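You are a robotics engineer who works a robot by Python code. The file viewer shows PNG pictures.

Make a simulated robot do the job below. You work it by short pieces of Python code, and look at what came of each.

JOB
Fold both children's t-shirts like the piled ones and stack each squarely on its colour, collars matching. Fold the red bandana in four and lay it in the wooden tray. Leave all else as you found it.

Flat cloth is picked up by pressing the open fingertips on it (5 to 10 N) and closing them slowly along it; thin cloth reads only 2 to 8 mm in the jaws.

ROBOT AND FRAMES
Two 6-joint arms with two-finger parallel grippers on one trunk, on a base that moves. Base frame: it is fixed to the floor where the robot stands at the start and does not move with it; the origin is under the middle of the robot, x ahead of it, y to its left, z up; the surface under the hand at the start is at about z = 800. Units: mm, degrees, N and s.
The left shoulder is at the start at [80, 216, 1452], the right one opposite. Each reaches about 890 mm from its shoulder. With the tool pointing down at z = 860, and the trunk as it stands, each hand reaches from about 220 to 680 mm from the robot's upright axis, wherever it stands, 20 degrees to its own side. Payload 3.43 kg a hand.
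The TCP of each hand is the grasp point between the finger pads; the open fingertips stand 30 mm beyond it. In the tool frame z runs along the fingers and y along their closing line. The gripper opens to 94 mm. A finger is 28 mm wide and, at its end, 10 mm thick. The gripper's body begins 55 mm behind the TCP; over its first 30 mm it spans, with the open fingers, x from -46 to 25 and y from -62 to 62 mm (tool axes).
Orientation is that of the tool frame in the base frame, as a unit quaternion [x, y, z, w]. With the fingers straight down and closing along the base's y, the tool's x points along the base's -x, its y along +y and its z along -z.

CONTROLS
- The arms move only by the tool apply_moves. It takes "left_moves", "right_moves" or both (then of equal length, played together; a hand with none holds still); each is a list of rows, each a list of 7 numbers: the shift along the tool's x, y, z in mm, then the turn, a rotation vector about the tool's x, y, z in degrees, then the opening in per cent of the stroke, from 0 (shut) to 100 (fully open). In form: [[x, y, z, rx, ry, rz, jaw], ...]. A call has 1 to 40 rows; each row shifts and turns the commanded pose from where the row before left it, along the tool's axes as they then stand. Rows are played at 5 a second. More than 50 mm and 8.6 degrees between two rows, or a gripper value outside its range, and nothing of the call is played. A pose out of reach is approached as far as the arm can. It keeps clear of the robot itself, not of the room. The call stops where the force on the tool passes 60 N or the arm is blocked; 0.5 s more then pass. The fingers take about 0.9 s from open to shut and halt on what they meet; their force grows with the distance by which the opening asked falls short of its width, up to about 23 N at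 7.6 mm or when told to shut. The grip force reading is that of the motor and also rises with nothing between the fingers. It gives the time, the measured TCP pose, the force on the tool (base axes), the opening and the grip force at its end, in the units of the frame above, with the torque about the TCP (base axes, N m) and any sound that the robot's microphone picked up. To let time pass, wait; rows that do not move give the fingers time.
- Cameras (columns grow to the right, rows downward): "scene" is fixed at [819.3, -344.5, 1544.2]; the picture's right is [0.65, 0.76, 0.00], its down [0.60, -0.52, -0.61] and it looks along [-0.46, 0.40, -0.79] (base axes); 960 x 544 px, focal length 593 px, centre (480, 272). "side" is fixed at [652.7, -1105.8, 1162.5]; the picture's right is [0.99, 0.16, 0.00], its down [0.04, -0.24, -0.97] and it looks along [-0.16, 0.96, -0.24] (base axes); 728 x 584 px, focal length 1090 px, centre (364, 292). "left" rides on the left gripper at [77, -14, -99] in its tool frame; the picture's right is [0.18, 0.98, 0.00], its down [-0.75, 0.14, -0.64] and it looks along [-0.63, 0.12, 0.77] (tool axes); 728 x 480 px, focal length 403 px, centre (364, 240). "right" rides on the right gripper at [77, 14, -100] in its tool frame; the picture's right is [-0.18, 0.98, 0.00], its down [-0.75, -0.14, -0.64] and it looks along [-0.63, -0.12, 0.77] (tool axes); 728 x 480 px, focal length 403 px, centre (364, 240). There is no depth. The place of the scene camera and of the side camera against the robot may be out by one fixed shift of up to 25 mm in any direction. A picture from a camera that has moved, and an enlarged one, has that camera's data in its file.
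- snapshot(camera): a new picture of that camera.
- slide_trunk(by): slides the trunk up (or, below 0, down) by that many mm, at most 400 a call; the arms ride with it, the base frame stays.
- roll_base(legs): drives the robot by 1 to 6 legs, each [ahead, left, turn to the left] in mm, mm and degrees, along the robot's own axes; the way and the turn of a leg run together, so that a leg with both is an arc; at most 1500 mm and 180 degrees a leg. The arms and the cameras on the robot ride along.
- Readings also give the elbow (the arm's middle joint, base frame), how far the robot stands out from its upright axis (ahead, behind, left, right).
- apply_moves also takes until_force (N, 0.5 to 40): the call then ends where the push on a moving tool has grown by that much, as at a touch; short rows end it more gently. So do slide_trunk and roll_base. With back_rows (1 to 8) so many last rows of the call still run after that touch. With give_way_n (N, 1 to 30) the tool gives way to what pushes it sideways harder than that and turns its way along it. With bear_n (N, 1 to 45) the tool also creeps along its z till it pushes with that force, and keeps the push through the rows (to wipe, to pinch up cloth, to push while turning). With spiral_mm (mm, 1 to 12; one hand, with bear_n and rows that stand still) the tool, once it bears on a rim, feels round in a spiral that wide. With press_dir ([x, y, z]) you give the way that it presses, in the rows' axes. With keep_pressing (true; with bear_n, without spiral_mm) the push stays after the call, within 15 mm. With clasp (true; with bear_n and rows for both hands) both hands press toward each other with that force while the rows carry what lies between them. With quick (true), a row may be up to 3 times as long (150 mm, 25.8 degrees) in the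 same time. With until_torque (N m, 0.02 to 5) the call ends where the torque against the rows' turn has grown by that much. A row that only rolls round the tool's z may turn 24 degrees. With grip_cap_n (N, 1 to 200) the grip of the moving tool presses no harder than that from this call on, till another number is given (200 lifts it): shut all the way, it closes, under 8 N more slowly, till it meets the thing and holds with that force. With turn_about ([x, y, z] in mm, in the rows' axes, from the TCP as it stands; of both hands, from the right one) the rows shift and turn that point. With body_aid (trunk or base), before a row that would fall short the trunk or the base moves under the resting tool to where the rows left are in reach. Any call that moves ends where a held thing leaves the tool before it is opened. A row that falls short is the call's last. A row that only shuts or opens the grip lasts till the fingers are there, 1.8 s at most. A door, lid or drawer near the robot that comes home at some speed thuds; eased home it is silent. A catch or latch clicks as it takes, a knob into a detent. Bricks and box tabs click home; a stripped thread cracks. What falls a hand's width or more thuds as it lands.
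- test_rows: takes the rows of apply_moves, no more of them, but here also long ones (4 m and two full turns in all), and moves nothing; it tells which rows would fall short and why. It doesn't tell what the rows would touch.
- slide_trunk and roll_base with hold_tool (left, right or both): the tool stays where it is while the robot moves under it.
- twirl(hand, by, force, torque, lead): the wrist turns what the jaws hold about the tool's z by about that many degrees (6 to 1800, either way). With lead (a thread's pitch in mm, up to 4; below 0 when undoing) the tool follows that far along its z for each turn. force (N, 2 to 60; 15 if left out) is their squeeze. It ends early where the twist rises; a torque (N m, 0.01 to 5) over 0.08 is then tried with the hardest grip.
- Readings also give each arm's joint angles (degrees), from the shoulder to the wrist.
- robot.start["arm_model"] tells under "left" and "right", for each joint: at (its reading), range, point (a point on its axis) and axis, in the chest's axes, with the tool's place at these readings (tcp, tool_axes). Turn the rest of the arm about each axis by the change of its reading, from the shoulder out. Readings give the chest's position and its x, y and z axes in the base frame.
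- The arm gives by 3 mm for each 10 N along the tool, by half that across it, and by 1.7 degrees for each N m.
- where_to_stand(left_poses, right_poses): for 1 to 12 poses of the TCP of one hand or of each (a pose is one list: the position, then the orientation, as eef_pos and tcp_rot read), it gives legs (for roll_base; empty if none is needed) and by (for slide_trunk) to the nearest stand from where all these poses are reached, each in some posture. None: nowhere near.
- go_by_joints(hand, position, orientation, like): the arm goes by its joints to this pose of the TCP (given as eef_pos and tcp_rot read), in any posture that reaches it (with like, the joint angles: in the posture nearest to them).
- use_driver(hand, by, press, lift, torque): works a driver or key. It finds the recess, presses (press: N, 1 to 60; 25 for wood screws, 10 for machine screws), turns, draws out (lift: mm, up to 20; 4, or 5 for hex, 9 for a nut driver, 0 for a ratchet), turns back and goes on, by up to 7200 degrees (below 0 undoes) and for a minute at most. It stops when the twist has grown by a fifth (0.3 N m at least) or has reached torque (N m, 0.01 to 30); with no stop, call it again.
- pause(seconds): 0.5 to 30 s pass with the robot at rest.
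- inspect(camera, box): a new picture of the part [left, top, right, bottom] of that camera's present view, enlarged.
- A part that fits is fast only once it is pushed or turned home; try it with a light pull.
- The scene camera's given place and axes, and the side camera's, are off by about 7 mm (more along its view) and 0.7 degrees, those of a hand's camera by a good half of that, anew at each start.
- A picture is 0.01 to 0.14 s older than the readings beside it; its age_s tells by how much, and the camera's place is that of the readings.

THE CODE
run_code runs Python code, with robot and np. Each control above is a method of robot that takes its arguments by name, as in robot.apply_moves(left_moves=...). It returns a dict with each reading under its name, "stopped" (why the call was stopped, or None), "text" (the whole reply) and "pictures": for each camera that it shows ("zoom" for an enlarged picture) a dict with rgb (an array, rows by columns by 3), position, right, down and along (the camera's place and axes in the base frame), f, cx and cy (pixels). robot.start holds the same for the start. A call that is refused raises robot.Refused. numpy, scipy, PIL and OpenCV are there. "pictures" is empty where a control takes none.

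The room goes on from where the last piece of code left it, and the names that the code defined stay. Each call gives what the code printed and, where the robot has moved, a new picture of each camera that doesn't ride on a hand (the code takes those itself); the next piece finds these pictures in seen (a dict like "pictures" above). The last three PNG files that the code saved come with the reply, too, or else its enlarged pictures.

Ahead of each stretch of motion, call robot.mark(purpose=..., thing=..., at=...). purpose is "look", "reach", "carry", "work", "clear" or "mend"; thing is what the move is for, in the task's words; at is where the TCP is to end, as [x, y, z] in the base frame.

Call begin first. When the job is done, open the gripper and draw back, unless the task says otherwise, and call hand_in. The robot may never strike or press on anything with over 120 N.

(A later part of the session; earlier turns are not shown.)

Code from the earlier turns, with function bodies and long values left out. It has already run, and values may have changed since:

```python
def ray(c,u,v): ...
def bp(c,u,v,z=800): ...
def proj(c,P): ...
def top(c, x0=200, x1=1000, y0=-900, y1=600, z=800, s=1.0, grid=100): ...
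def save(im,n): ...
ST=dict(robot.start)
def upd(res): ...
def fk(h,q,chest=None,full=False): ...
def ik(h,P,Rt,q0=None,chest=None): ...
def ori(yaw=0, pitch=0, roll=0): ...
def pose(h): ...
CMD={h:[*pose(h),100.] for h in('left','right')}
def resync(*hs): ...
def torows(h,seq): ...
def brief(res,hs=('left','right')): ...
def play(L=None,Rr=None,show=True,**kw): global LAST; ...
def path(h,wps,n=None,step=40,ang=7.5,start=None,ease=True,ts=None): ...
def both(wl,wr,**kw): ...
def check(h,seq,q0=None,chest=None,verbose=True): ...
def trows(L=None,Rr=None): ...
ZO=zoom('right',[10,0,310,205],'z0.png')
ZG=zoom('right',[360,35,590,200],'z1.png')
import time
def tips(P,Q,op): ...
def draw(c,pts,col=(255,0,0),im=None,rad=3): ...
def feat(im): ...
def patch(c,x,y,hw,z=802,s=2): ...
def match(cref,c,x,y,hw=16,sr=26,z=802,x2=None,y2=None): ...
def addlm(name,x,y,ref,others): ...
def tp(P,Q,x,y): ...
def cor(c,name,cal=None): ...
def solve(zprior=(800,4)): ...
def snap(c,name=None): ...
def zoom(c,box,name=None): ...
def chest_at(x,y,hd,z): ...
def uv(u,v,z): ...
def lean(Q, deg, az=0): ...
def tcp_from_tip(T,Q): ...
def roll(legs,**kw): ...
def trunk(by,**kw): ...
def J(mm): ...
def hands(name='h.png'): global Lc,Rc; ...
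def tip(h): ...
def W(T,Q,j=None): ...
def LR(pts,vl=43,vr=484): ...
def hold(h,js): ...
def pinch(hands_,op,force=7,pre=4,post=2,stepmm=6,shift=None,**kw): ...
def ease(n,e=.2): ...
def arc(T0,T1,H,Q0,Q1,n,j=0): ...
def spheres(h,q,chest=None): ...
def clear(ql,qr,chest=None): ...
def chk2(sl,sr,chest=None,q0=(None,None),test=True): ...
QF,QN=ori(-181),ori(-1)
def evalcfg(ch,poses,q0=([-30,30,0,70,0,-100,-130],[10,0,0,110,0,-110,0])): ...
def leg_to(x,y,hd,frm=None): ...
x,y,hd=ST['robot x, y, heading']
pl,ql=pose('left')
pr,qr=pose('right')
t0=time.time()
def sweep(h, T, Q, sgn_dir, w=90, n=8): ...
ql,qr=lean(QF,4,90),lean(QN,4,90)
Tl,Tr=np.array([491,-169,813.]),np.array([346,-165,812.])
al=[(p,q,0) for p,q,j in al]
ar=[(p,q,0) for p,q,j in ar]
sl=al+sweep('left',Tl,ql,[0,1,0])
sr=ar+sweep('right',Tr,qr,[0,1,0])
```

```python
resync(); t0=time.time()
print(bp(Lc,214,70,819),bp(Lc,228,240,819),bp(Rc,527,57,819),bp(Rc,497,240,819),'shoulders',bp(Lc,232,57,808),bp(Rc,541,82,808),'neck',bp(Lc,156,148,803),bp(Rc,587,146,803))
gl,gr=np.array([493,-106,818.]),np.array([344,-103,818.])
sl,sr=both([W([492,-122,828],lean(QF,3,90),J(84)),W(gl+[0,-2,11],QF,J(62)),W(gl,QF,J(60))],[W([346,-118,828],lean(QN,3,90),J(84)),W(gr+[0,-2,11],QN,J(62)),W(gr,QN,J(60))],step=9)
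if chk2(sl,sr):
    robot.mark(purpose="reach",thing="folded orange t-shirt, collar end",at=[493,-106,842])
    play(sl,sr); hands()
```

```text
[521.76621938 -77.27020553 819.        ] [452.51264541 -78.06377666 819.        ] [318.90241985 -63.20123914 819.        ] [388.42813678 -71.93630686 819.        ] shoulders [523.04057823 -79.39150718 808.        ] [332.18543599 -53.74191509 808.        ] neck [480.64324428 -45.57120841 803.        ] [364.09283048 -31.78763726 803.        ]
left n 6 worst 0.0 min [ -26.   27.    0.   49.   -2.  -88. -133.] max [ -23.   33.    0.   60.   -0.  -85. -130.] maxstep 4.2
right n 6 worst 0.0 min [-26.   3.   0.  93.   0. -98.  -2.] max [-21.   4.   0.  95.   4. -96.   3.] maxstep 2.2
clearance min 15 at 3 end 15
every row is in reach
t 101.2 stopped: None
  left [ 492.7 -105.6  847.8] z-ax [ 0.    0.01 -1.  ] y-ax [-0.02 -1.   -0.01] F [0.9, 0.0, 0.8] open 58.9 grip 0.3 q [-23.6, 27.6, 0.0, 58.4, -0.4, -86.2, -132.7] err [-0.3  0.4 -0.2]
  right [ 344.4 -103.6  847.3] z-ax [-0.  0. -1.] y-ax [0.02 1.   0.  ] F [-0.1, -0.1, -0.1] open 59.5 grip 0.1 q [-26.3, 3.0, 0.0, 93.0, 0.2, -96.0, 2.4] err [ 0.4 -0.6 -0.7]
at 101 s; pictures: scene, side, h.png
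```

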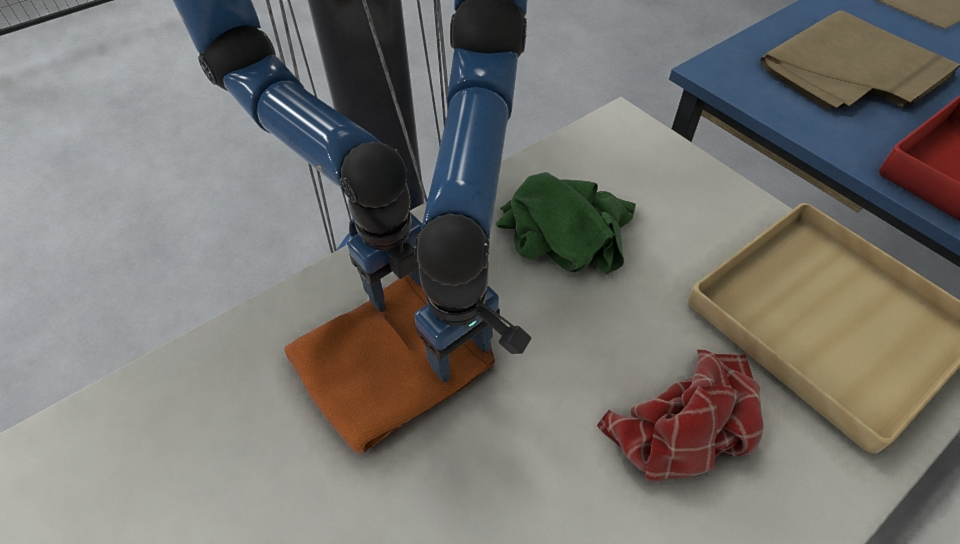

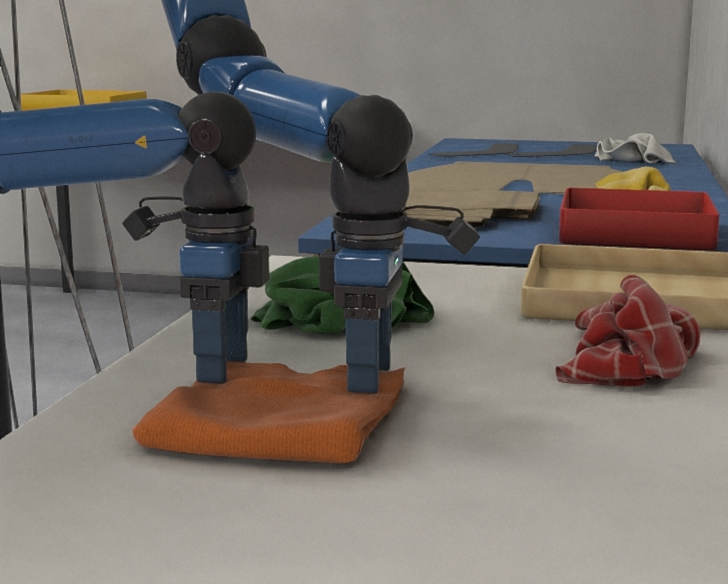

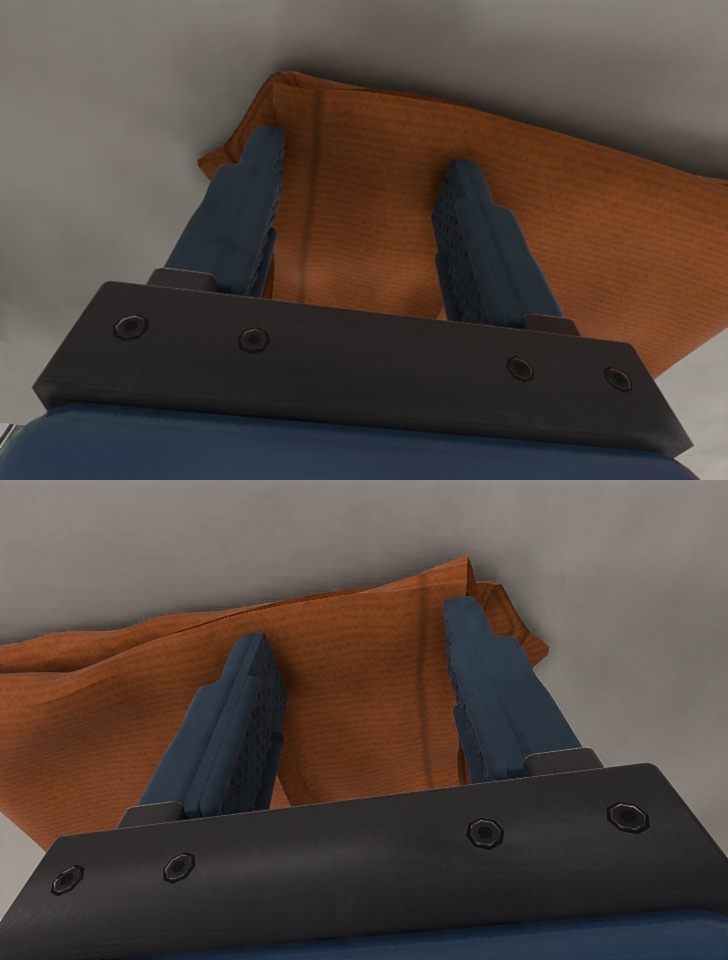

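```python
resync(); t0=time.time()
gl,gr=np.array([493,-116,815.]),np.array([344,-103,814.])
sl=[W([493,-111,820],QF,J(60)),W([493,-116,820],QF,J(60)),W(gl,QF,J(60))]; sr=[W(gr,QN,J(60))]*3
play(sl,sr,show=False)
res=pinch(('left','right'),60,force=10)
hands(); print(time.time()-t0)
a=zoom('right',[240,50,480,210]); b=zoom('left',[250,50,490,210]); save(np.vstack([b['rgb'],a['rgb']]),'z.png')
```

```text
t 106.3 stopped: stopped in row 9 (right hand): the held thing left the tool; the commanded pose is now the measured one
  left [ 494.2 -118.4  841.4] z-ax [ 0.   -0.01 -1.  ] y-ax [-0.01 -1.    0.01] F [-0.2, 1.5, 3.3] open 21.8 grip 4.6 q [-24.0, 29.7, 0.0, 53.6, 0.5, -82.6, -131.9] err [ 1.2 -2.4 -3.6]
  right [ 344.9 -101.8  839. ] z-ax [ 0.02 -0.   -1.  ] y-ax [ 0.02  1.   -0.  ] F [-1.3, -0.2, 3.7] open 28.8 grip 1.2 q [-26.7, 2.6, 0.0, 91.9, -0.1, -93.4, 2.7] err [ 0.9  1.2 -5. ]
55.342164039611816
at 107 s; pictures: scene, side, h.png, z.png
```

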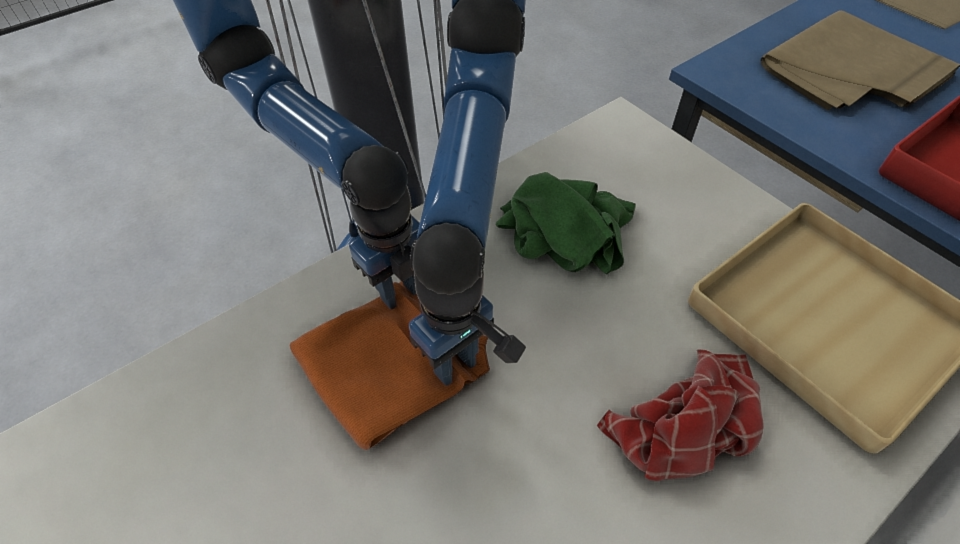

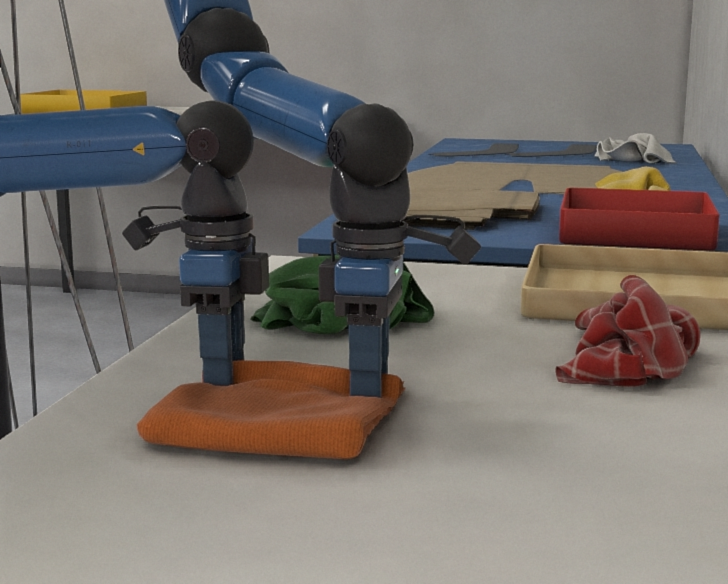

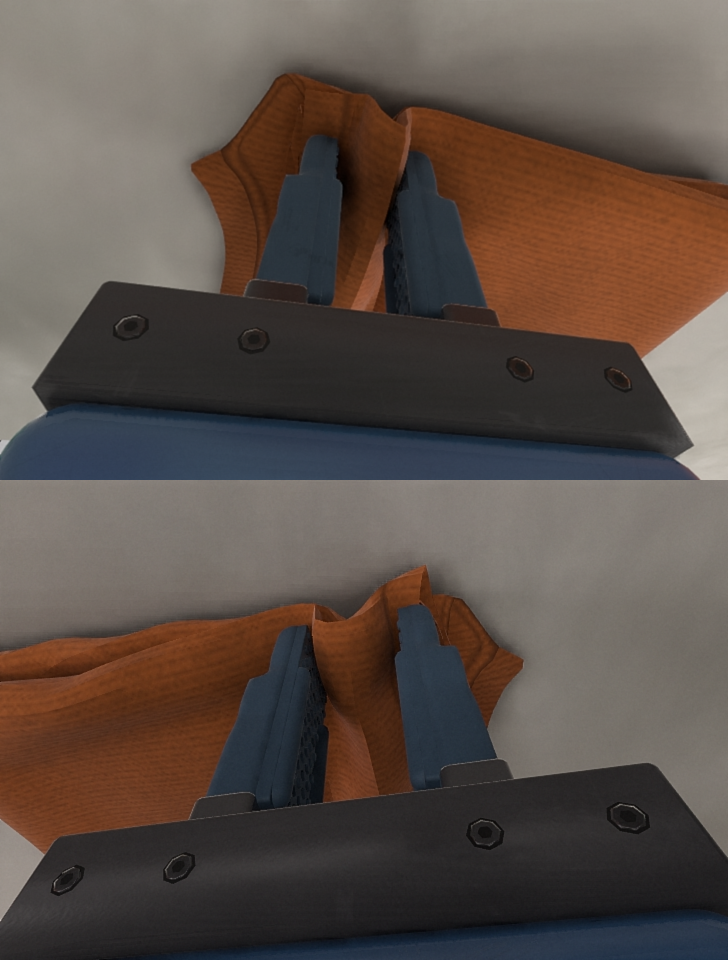

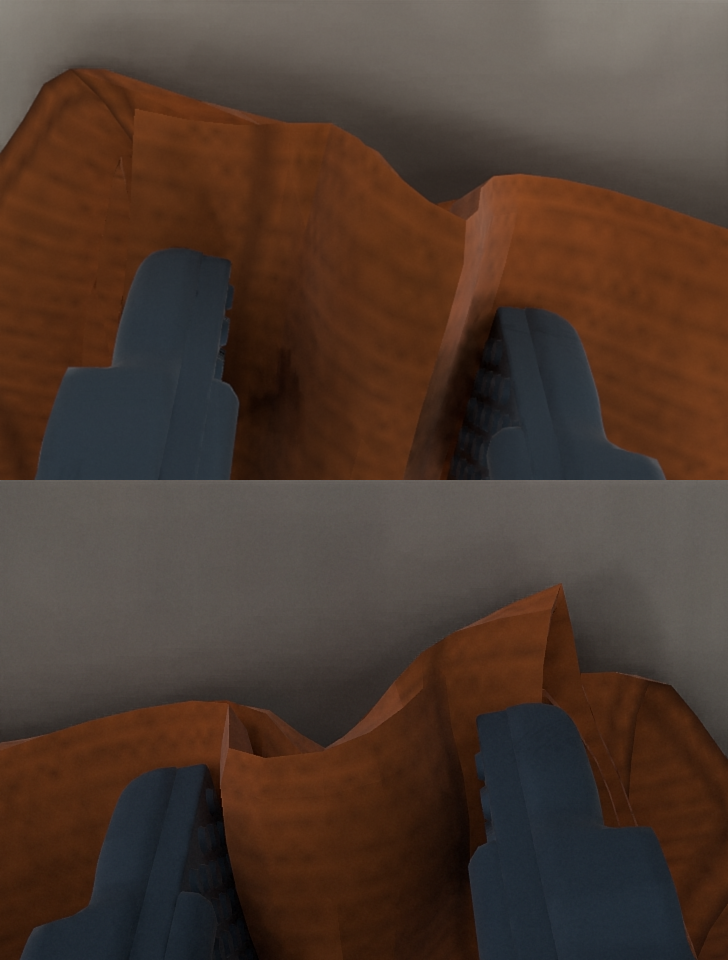

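```python
resync(); t0=time.time()
js=[J(22)]*2+[J(16),0,0,0]
res=play(hold('left',js),hold('right',[J(28)]*2+[J(20),0,0,0]),bear_n=9)
if not res['stopped']:
    for h in CMD: CMD[h][0]=CMD[h][0]+CMD[h][1].apply([0,0,5])
hands(); print(time.time()-t0)
a=zoom('right',[240,50,480,210]); b=zoom('left',[250,50,490,210]); save(np.vstack([b['rgb'],a['rgb']]),'z.png')
```

```text
t 109.4 stopped: None
  left [ 494.6 -118.4  841.4] z-ax [ 0.   -0.01 -1.  ] y-ax [-0.01 -1.    0.01] F [2.0, -0.4, 8.4] open 12.2 grip 20.2 q [-23.9, 30.1, 0.0, 52.8, 0.4, -82.4, -132.0] err [0.4 0.  0. ]
  right [ 346.  -102.1  837.8] z-ax [ 0.02 -0.   -1.  ] y-ax [ 0.02  1.   -0.  ] F [-2.5, -0.3, 9.3] open 8.3 grip 22.7 q [-26.6, 2.8, 0.0, 91.2, -0.2, -93.0, 2.7] err [ 1.1 -0.3 -1.2]
37.34689664840698
at 109 s; pictures: scene, side, h.png, z.png
```

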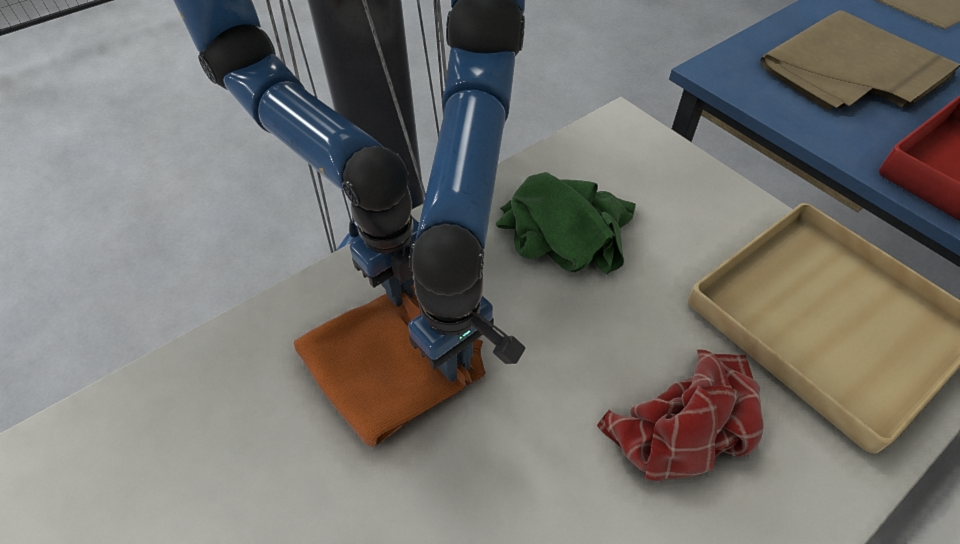

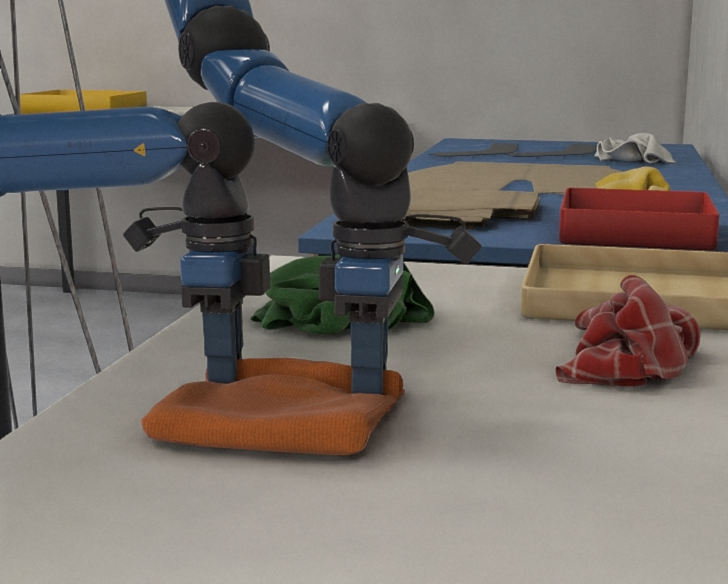

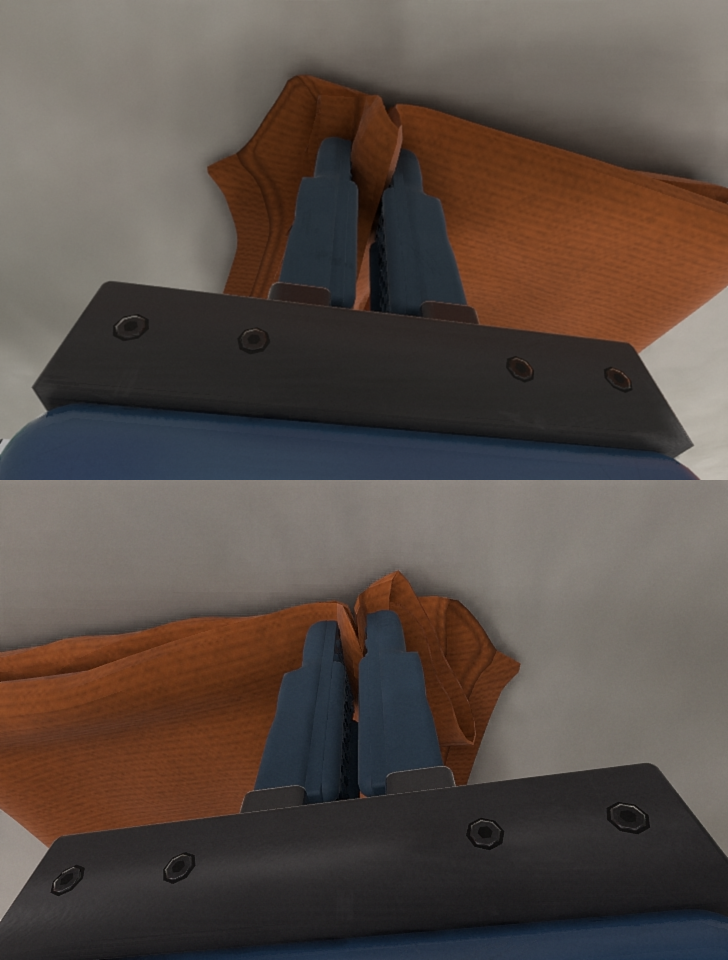

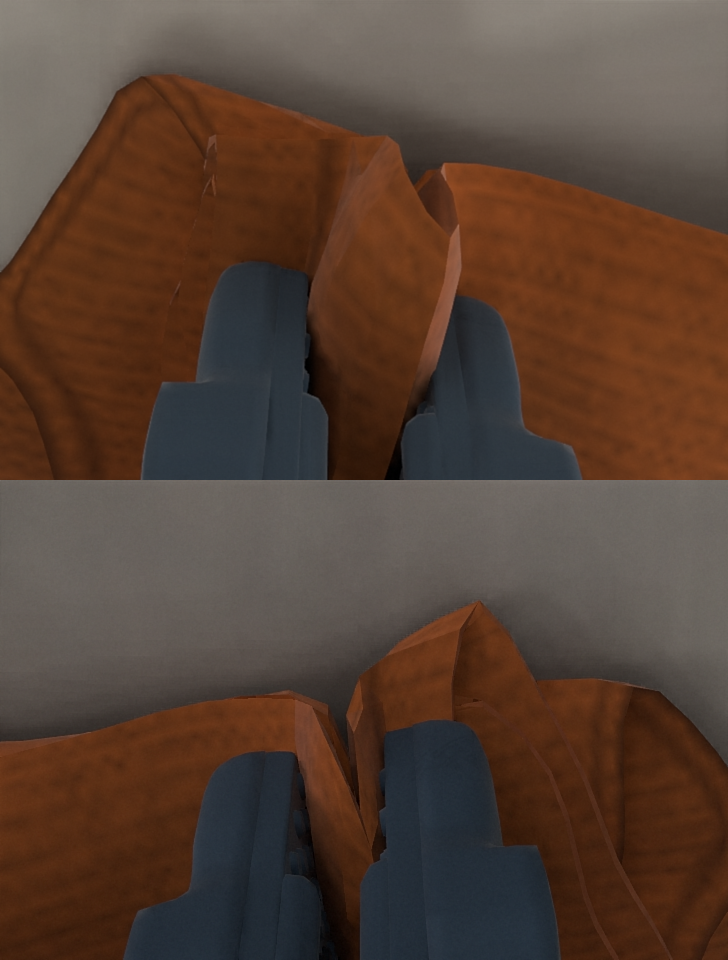

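```python
t0=time.time()
robot.mark(purpose="carry",thing="folded orange t-shirt to the orange pile",at=[490,-830,880])
ql0,qr0=pose('left')[1],pose('right')[1]
sl,sr=both([W([494,-128,875],QF,0)],[W([346,-112,873],lean(QN,4),0)],step=18)
if chk2(sl,sr):
    play(sl,sr); hands(); print(time.time()-t0)
    a=zoom('right',[200,20,560,260]); b=zoom('left',[180,20,540,260]); save(np.vstack([b['rgb'],a['rgb']]),'z.png')
```

```text
left n 5 worst 0.0 min [ -25.   30.    0.   53.    0.  -94. -132.] max [ -24.   30.    0.   64.    0.  -83. -131.] maxstep 3.8
right n 5 worst 0.0 min [ -26.    2.    0.   92.   -0. -102.    1.] max [-25.   3.   0. 104.   0. -93.   3.] maxstep 3.9
clearance min 13 at 0 end 18
every row is in reach
t 110.8 stopped: None
  left [ 494.4 -127.5  905.2] z-ax [-0.  0. -1.] y-ax [-0.01 -1.   -0.  ] F [-0.8, -0.2, -1.4] open 10.9 grip 17.5 q [-24.8, 29.9, 0.0, 64.9, 0.1, -95.0, -131.1] err [0.4 0.5 0.2]
  right [ 343.5 -112.4  903.6] z-ax [ 0.06  0.   -1.  ] y-ax [0.01 1.   0.  ] F [0.4, -0.1, -1.8] open 8.3 grip 22.6 q [-24.9, 1.4, 0.0, 104.8, 0.2, -102.6, 1.0] err [-0.4 -0.4  0.7]
17.805387258529663
at 111 s; pictures: scene, side, h.png, z.png
```

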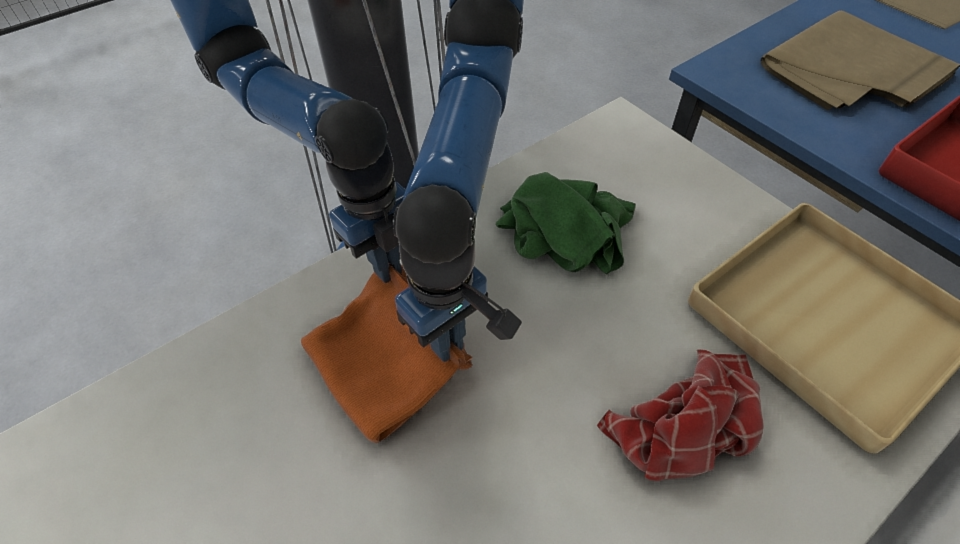

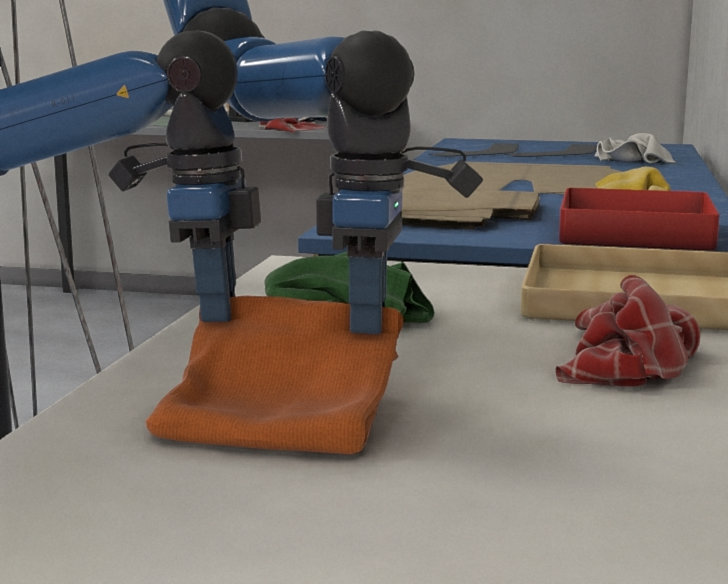

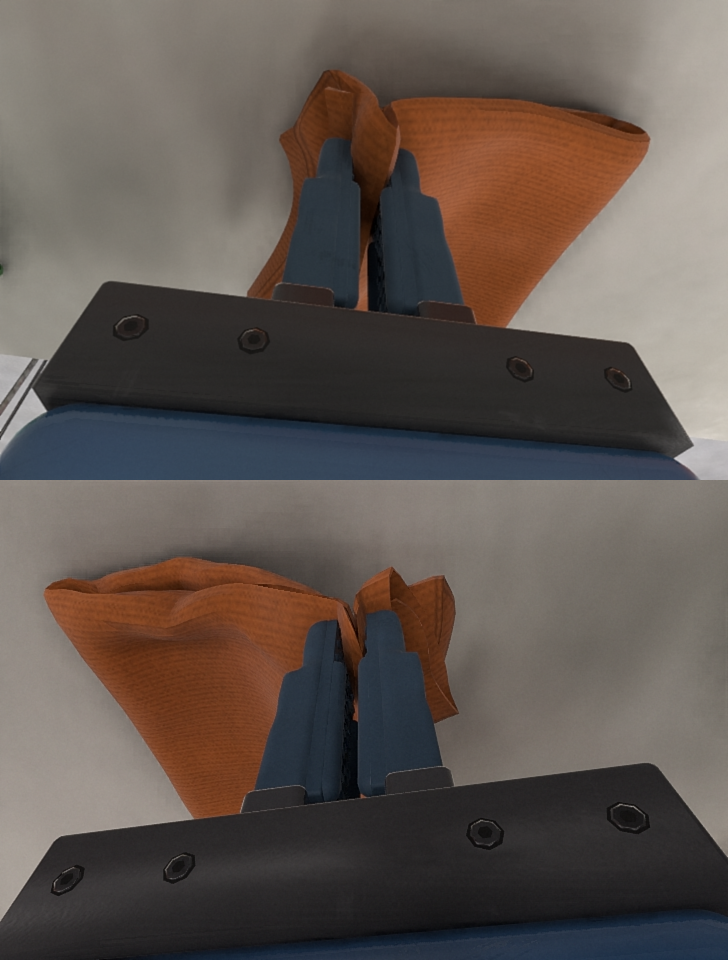

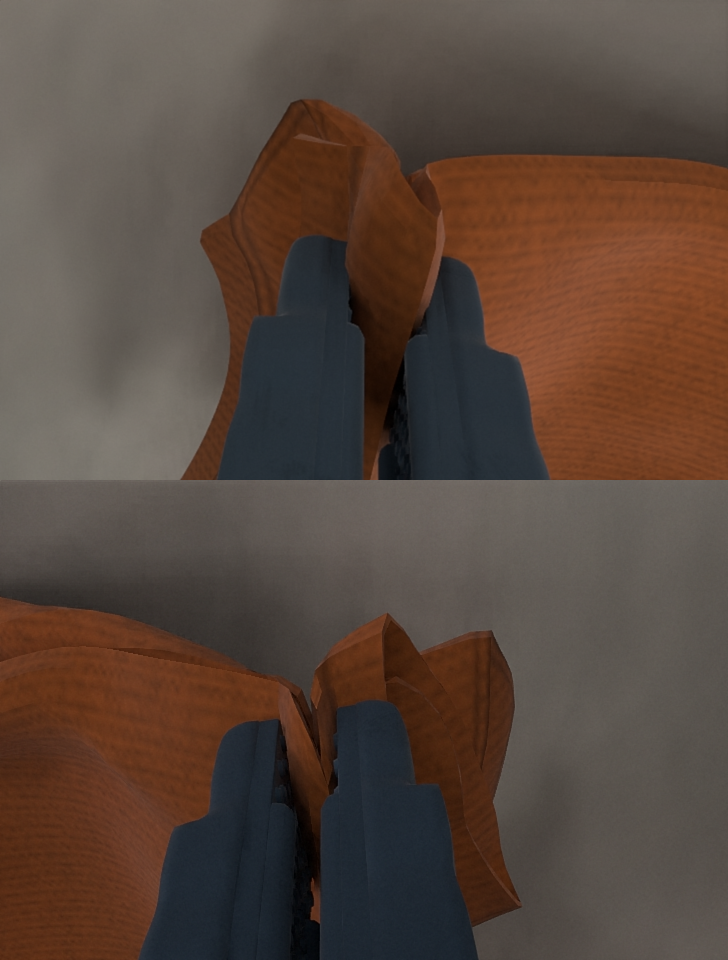

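```python
resync(); t0=time.time()
def pair(mid,az,half,yl,yr,j=0,ll=None,lr=None):
    d=np.array([np.cos(np.radians(az)),np.sin(np.radians(az)),0])*half
    ql,qr=ori(yl),ori(yr)
    if ll: ql=lean(ql,*ll)
    if lr: qr=lean(qr,*lr)
    return W(np.array(mid)+d,ql,j),W(np.array(mid)-d,qr,j)
a,b=pair([420,-165,950],-5.8,75.5,-183,-3,lr=(8,-3))
sl,sr=both([a],[b],step=22)
ok=chk2(sl,sr)
ch=(np.array(ST['chest position'])+[0,0,85],np.array(ST['chest axes']).T)
rl,rr=[],[]
for u in ease(16):
    az=-5.8+95*u; mid=np.array([420,-165,1035])+u*np.array([-115,-5,5])
    a,b=pair(mid,az,75.5,az-180+2.8*(1-u),az+2.8*(1-u),lr=(8*(1-u),az))
    rl.append(a);rr.append(b)
chk2(rl,rr,chest=ch,q0=chk2.q)
```

```text
left n 5 worst 0.0 min [ -28.   31.    0.   65.   -0. -103. -131.] max [ -25.   37.    0.   66.    0.  -96. -130.] maxstep 2.2
right n 5 worst 0.0 min [ -24.    1.    0.  106.    0. -112.   -4.] max [ -18.    2.    0.  118.    1. -104.    0.] maxstep 3.6
clearance min 21 at 0 end 38
every row is in reach
left n 16 worst 13.2 min [ -42.   10.    0.   66.   -0. -115. -129.] max [ -28.   37.    0.  108.   -0. -103.  -23.] maxstep 9.3
right n 16 worst 18.5 min [ -18.    1.    0.  117.    0. -115. -111.] max [  -3.    2.    0.  119.    4. -112.   -5.] maxstep 9.0
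clearance min 40 at 0 end 48
at 111 s; pictures: scene, side
```

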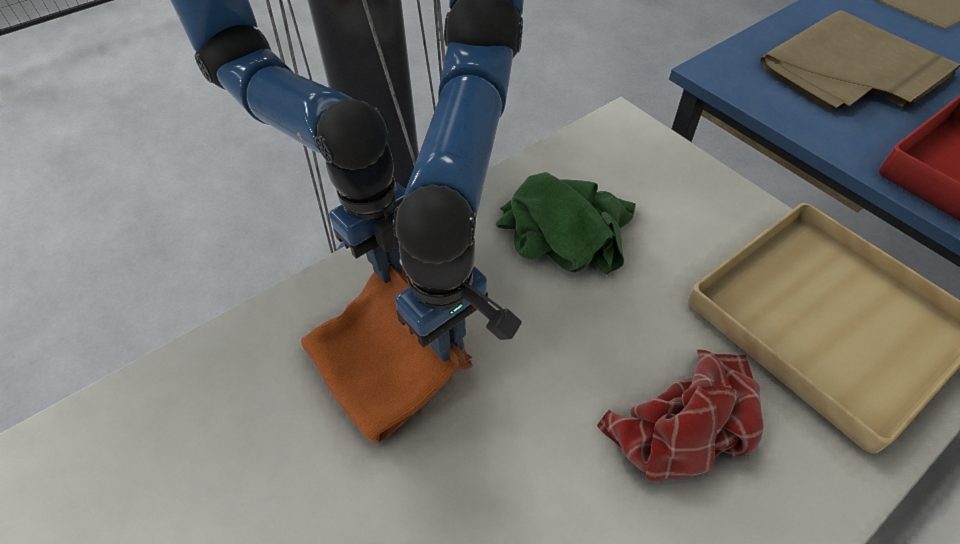

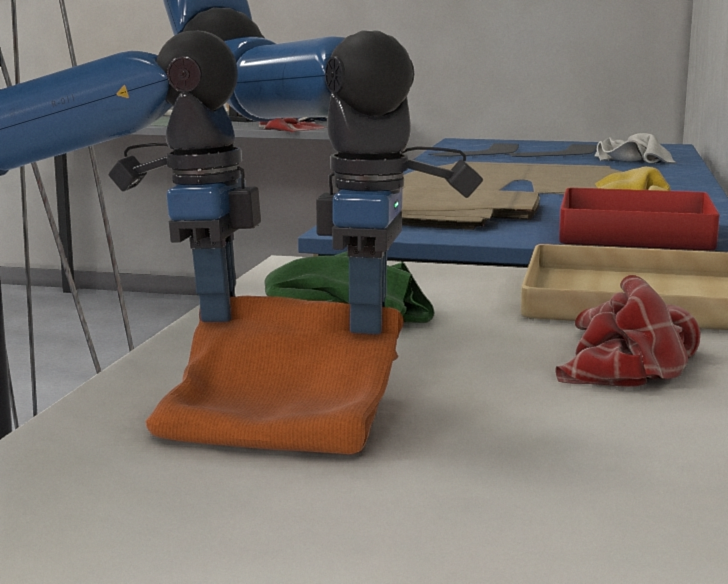

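```python
resync(); t0=time.time()
a,b=pair([420,-165,950],-5.8,75.5,-183,-3,lr=(8,-3))
sl,sr=both([a],[b],step=22)
ok=chk2(sl,sr)
def rot_rows():
    rl,rr=[],[]
    for u in ease(16):
        az=-5.8+95*u; mid=np.array([420,-165,1035])+u*np.array([-115,-5,5])
        a,b=pair(mid,az,75.5,az-180+2.8*(1-u),az+2.8*(1-u),ll=(14*u*u,-1),lr=(8+6*u,-2))
        rl.append(a);rr.append(b)
    return rl,rr
rl,rr=rot_rows()
ok2=chk2(rl,rr,chest=ch,q0=chk2.q)
if ok and ok2:
    play(sl,sr); trunk(85)
    if chk2(rl,rr):
        play(rl,rr); hands(); print(time.time()-t0)
```

```text
left n 5 worst 0.0 min [ -28.   31.    0.   65.   -0. -103. -131.] max [ -25.   37.    0.   66.    0.  -96. -130.] maxstep 2.2
right n 5 worst 0.0 min [ -24.    1.    0.  106.    0. -112.   -4.] max [ -18.    2.    0.  118.    1. -104.    0.] maxstep 3.6
clearance min 21 at 0 end 38
every row is in reach
left n 16 worst 0.0 min [ -50.    8.    0.   66.  -15. -114. -129.] max [ -28.   37.    0.  111.   -0. -103.  -22.] maxstep 9.5
right n 16 worst 0.0 min [ -17.   -3.    0.  118.    1. -112. -112.] max [   0.    2.    0.  124.    6. -108.   -5.] maxstep 9.0
clearance min 41 at 0 end 43
t 112.8 stopped: None
  left [ 494.7 -172.6  979.4] z-ax [-0.   -0.01 -1.  ] y-ax [-0.06 -1.    0.01] F [-0.1, -0.2, -0.3] open 10.9 grip 17.1 q [-27.7, 37.1, 0.0, 65.8, 0.2, -102.7, -130.6] err [-0.4  0.  -0.6]
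  right [ 340.5 -157.7  979.7] z-ax [ 0.14 -0.01 -0.99] y-ax [ 0.05  1.   -0.  ] F [0.8, -1.0, -1.0] open 8.3 grip 22.8 q [-17.9, 2.3, 0.0, 117.7, 0.4, -112.0, -3.7] err [-0.2 -0.5 -0. ]
None [-12.7, 115.4, 1502.0] [494.2, -172.5, 1063.9] [340.4, -156.9, 1063.2]
left n 16 worst 0.0 min [ -50.    8.    0.   66.  -15. -114. -129.] max [ -28.   37.    0.  111.    0. -103.  -22.] maxstep 9.5
right n 16 worst 0.0 min [ -17.   -4.    0.  118.    1. -112. -112.] max [   0.    2.    0.  124.    6. -108.   -5.] maxstep 9.0
clearance min 41 at 0 end 43
every row is in reach
t 119.2 stopped: None
  left [ 299.8  -93.8 1070.5] z-ax [ 0.24 -0.   -0.97] y-ax [ 0.97 -0.02  0.24] F [0.5, -1.6, -1.4] open 10.6 grip 15.9 q [-50.1, 8.2, 0.0, 110.7, -14.9, -114.4, -22.7] err [1.  0.6 1.4]
  right [ 296.7 -245.3 1069.4] z-ax [ 0.24 -0.   -0.97] y-ax [-0.97  0.01 -0.24] F [-0.8, 1.4, -1.3] open 7.7 grip 21.5 q [0.4, -3.4, 0.0, 124.1, 6.1, -108.0, -111.9] err [ 0.  -0.1  0.3]
67.28133893013
at 119 s; pictures: scene, side, h.png
```

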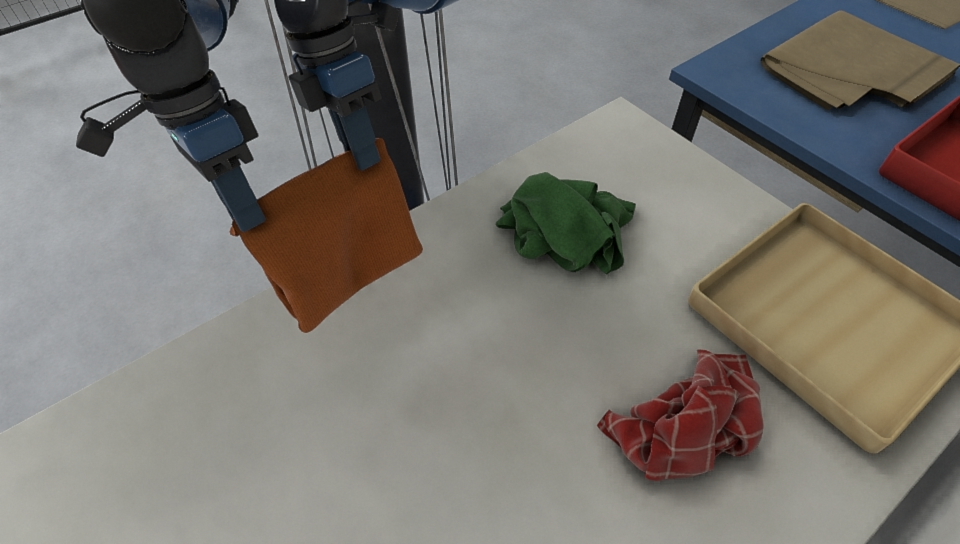

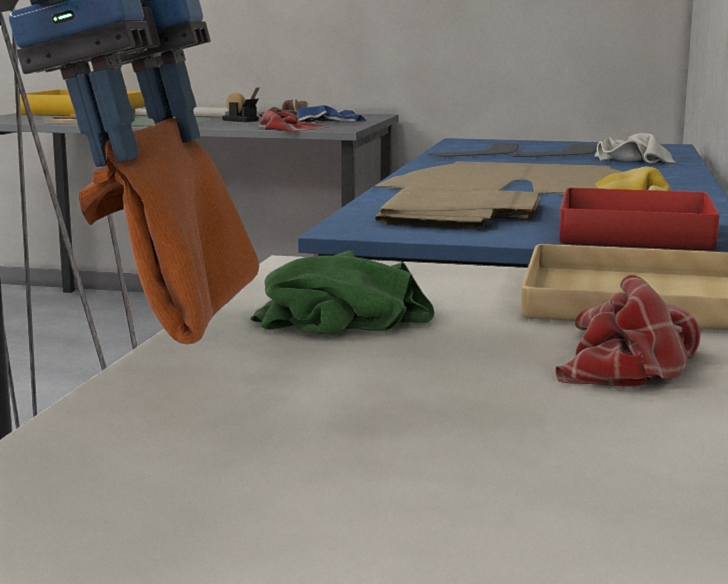

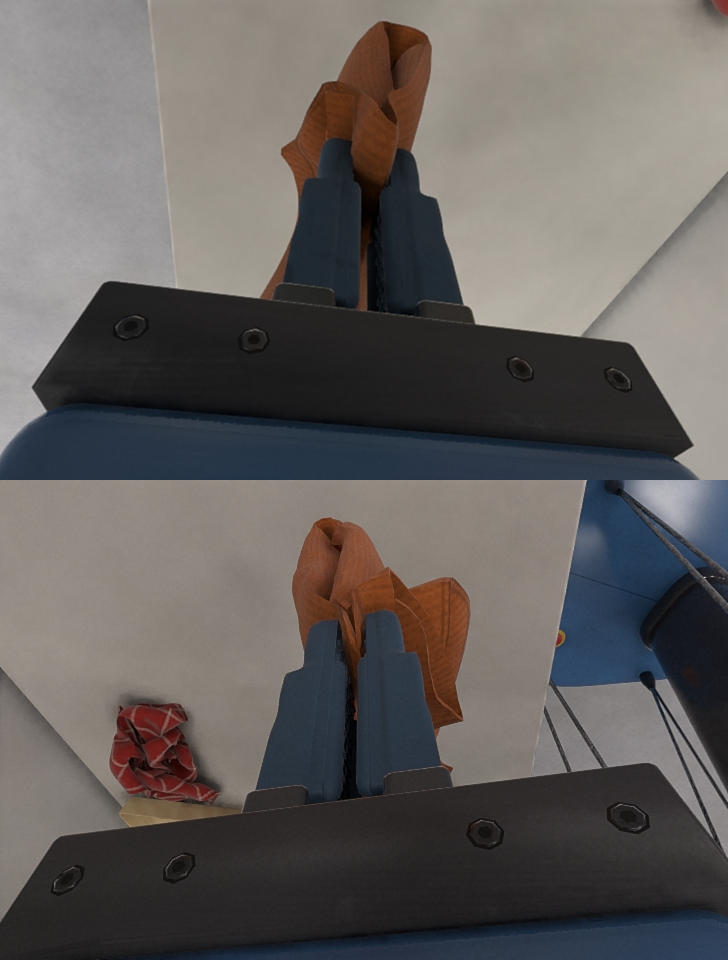

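```python
t0=time.time()
robot.mark(purpose="carry",thing="folded orange t-shirt to the orange pile",at=[440,-840,880])
roll([leg_to(-125,-755,-3)]); print(tip('left'),tip('right'),ST['stands out'])
hands(); print(time.time()-t0)
save(np.hstack([top(Lc,100,900,-1100,-600,z=840,s=1.1,grid=50),top(Rc,100,900,-1100,-600,z=840,s=1.1,grid=50)]),'t.png')
```

```text
None [-114.2, -750.0, -2.8] [-116.9, -749.6, 1502.0]
[ 258.12459655 -822.5368587  1041.19424711] [ 312.80291794 -964.25941291 1040.87787455] [470.0, 360.0, 380.0, 360.0]
56.06101608276367
at 125 s; pictures: scene, side, h.png, t.png
```

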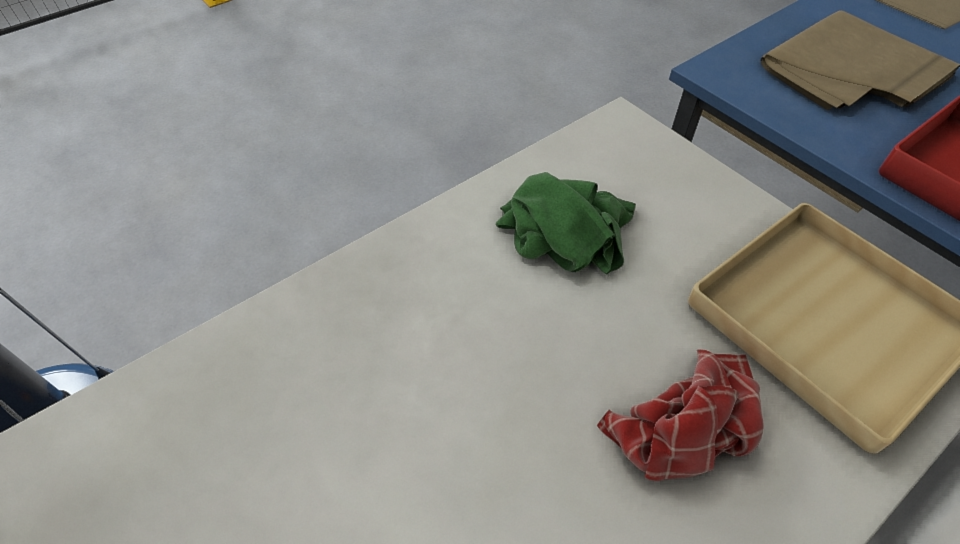

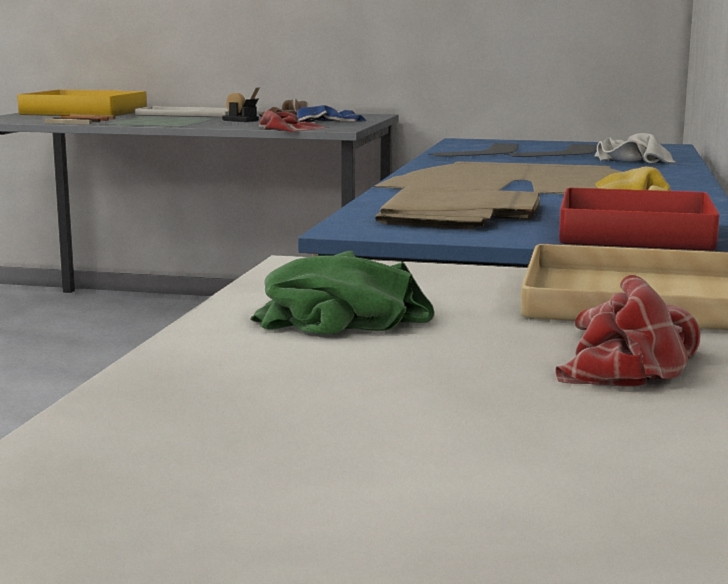

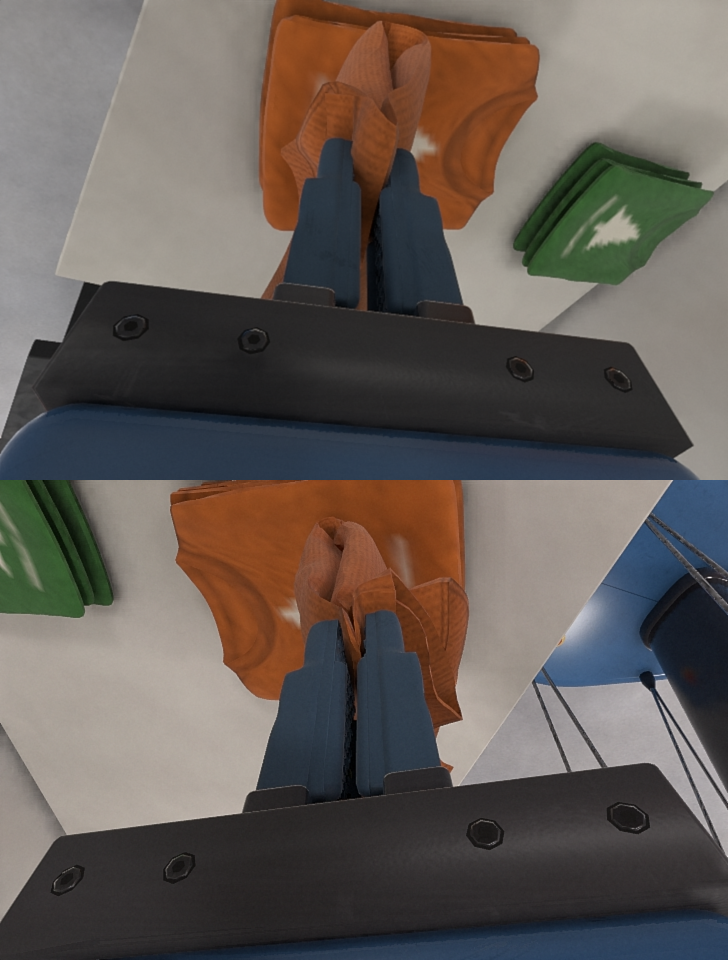

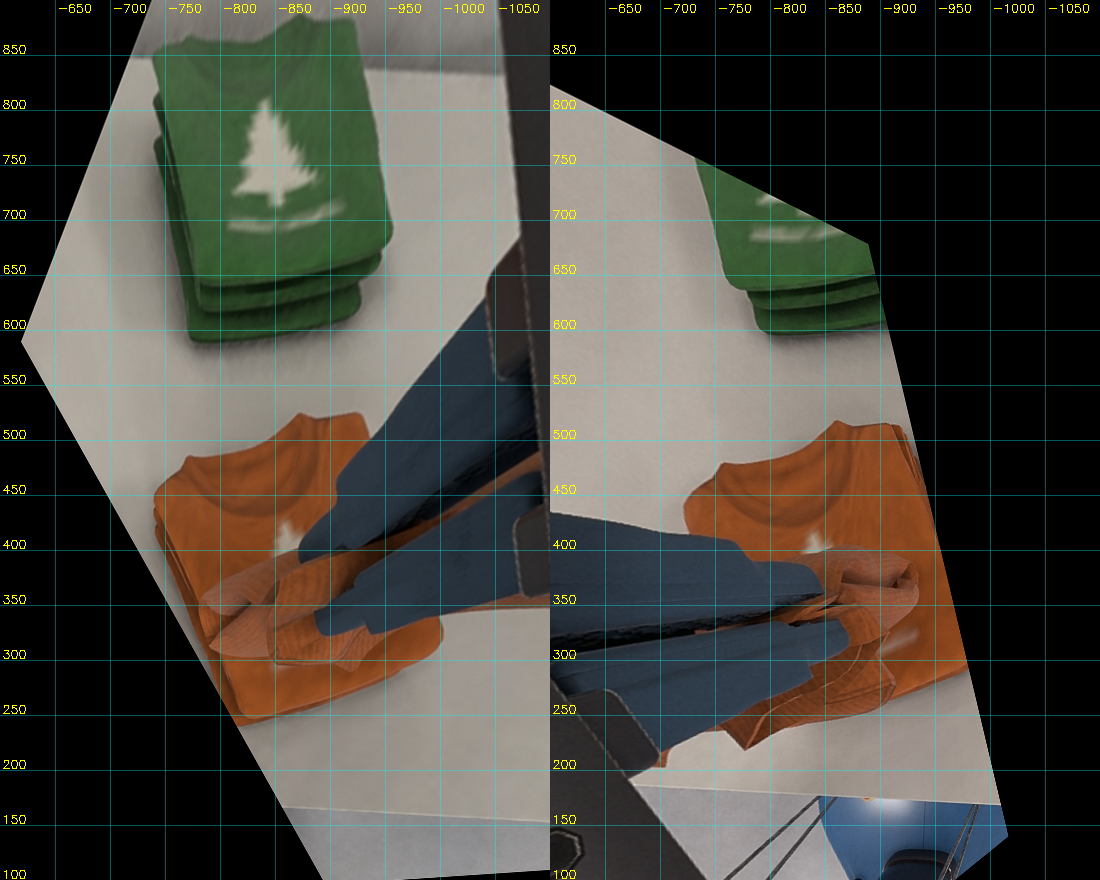

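```python
def tri(obs):
    A=np.zeros((3,3));b=np.zeros(3)
    for c,(u,v) in obs:
        d=ray(c,u,v);d/=np.linalg.norm(d);M=np.eye(3)-np.outer(d,d);A+=M;b+=M@c['position']
    X=np.linalg.solve(A,b)
    res=[np.linalg.norm(np.cross(X-c['position'],ray(c,u,v)/np.linalg.norm(ray(c,u,v)))) for c,(u,v) in obs]
    return X.round(1),np.round(res,1)
ZOc,ZGc=cor(ZO,'right'),cor(ZG,'right')
LP,RP=Lc,Rc
print('neckL',tri([(LP,(536,95)),(RP,(223,182)),(ZOc,(566,143))]))
print('neckR',tri([(LP,(493,191)),(RP,(176,80)),(ZOc,(658,321))]))
print('shL',tri([(LP,(538,47)),(RP,(248,215)),(ZOc,(455,70))]))
print('shR',tri([(LP,(464,230)),(RP,(172,24)),(ZOc,(645,402))]))
print('botL',tri([(LP,(280,16)),(ZOc,(46,205))]))
print('botR',tri([(LP,(270,228)),(ZOc,(322,472))]))
ZGL=zoom('left',[500,130,728,295],'z.png')
print('g botL',tri([(LP,(611,164)),(ZGc,(112,150))]),'g botR',tri([(LP,(526,272)),(ZGc,(110,458))]))
```

```text
neckL (array([ 473.5, -768.4,  851. ]), array([0.9, 1. , 0.8]))
neckR (array([ 512.1, -866.4,  849.6]), array([1.3, 1.1, 0.5]))
shL (array([ 437.4, -739. ,  858.2]), array([2.5, 5. , 3.8]))
shR (array([ 504. , -917.1,  859.7]), array([3.6, 3.7, 0.8]))
botL (array([ 243. , -819.7,  856.6]), array([0.6, 0.6]))
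botR (array([ 310. , -991.7,  858.2]), array([0.8, 0.8]))
g botL (array([ 627.1, -781.5,  851. ]), array([0.9, 0.9])) g botR (array([ 656., -946.,  857.]), array([1., 1.]))
at 125 s; pictures: z.png
```

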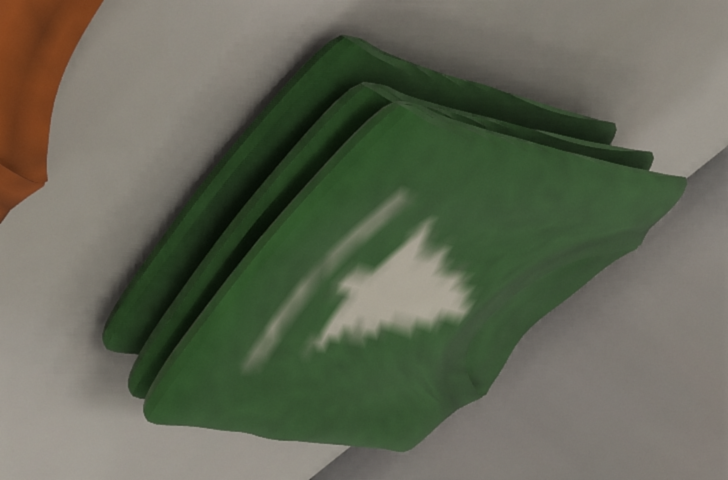

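```python
resync()
AZ=21.8; dd=np.array([np.cos(np.radians(AZ)),np.sin(np.radians(AZ)),0]); AP=np.array([268,-908.5,0])
def lay(pts,AP,AZ,half,j=0):
    dd=np.array([np.cos(np.radians(AZ)),np.sin(np.radians(AZ)),0]); wl,wr=[],[]
    for s,z,pt in pts:
        a,b=pair(AP+dd*s+[0,0,z],AZ+90,half,AZ-90,AZ+90,j,ll=(pt,AZ),lr=(pt,AZ)); wl.append(a);wr.append(b)
    return wl,wr
# hanging bottom
print(tri([(LP,(384,21)),(RP,(300,130))]), bp(LP,400,25,885), bp(RP,335,40,885))
for bk in(0,40,70):
    ch=(np.array(ST['chest position'])+[-bk,0,0],np.array(ST['chest axes']).T)
    sl,sr=both(*lay([(-30,1034,14),(-50,1012,14),(0,1014,10),(60,1003,6),(110,973,3),(145,928,0),(158,884,0)],AP,AZ,75.8),step=16)
    chk2(sl,sr,chest=ch)
```

```text
(array([ 394. , -792.4,  736.1]), array([35.5, 35.5])) [ 309.17228714 -782.64964022  885.        ] [ 363.83184446 -948.96367977  885.        ]
left n 27 worst 0.2 min [ -61.    6.    0.   65.  -15. -115.  -38.] max [-28.  21.   0. 111.  -0. -86. -11.] maxstep 3.6
right n 27 worst 0.0 min [  -8.  -14.    0.   61.    0. -108. -120.] max [   9.   24.    0.  130.    8.  -85. -106.] maxstep 4.6
clearance min 32 at 6 end 48
left n 27 worst 0.0 min [ -56.    9.    0.   53.  -15. -113.  -40.] max [-25.  29.   0. 106.  -0. -82. -15.] maxstep 4.1
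right n 27 worst 0.0 min [  -8.   -8.    0.   46.    0. -108. -119.] max [   7.   33.    0.  124.    8.  -79. -107.] maxstep 5.3
clearance min 34 at 6 end 48
left n 27 worst 0.0 min [ -52.   11.    0.   41.  -14. -111.  -42.] max [-24.  36.   0. 103.  -0. -77. -18.] maxstep 5.3
right n 27 worst 0.0 min [  -8.   -3.    0.   24.    0. -107. -118.] max [   6.   44.    0.  119.    7.  -69. -107.] maxstep 8.8
clearance min 36 at 6 end 48
at 125 s; pictures: none, as the robot has not moved
```

```python
resync(); t0=time.time()
sl,sr=both(*lay([(-35,1036,14.5),(-52,1014,14),(0,1013,10),(60,1003,6),(100,981,3.5)],AP,AZ,75.8),step=17)
if chk2(sl,sr):
    robot.mark(purpose="carry",thing="folded orange t-shirt onto the orange pile",at=[386,-780,914])
    play(sl,sr); hands(); print(time.time()-t0)
```

```text
left n 18 worst 1.3 min [ -61.    6.    0.   93.  -16. -115.  -31.] max [ -35.   14.    0.  111.   -3. -105.  -11.] maxstep 3.5
right n 18 worst 0.0 min [  -6.  -14.    0.   96.    1. -108. -121.] max [   9.   12.    0.  131.    8. -103. -109.] maxstep 3.9
clearance min 32 at 6 end 47
left hand would fall short: row 4, 5, 6 (row 4: the arm would meet the robot's body; short by 7.0 mm and 0.0 degrees; another posture of the arm reaches the last pose; with body_aid the robot looks for a place from which the rows are in reach)
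at 125 s; pictures: scene, side
```

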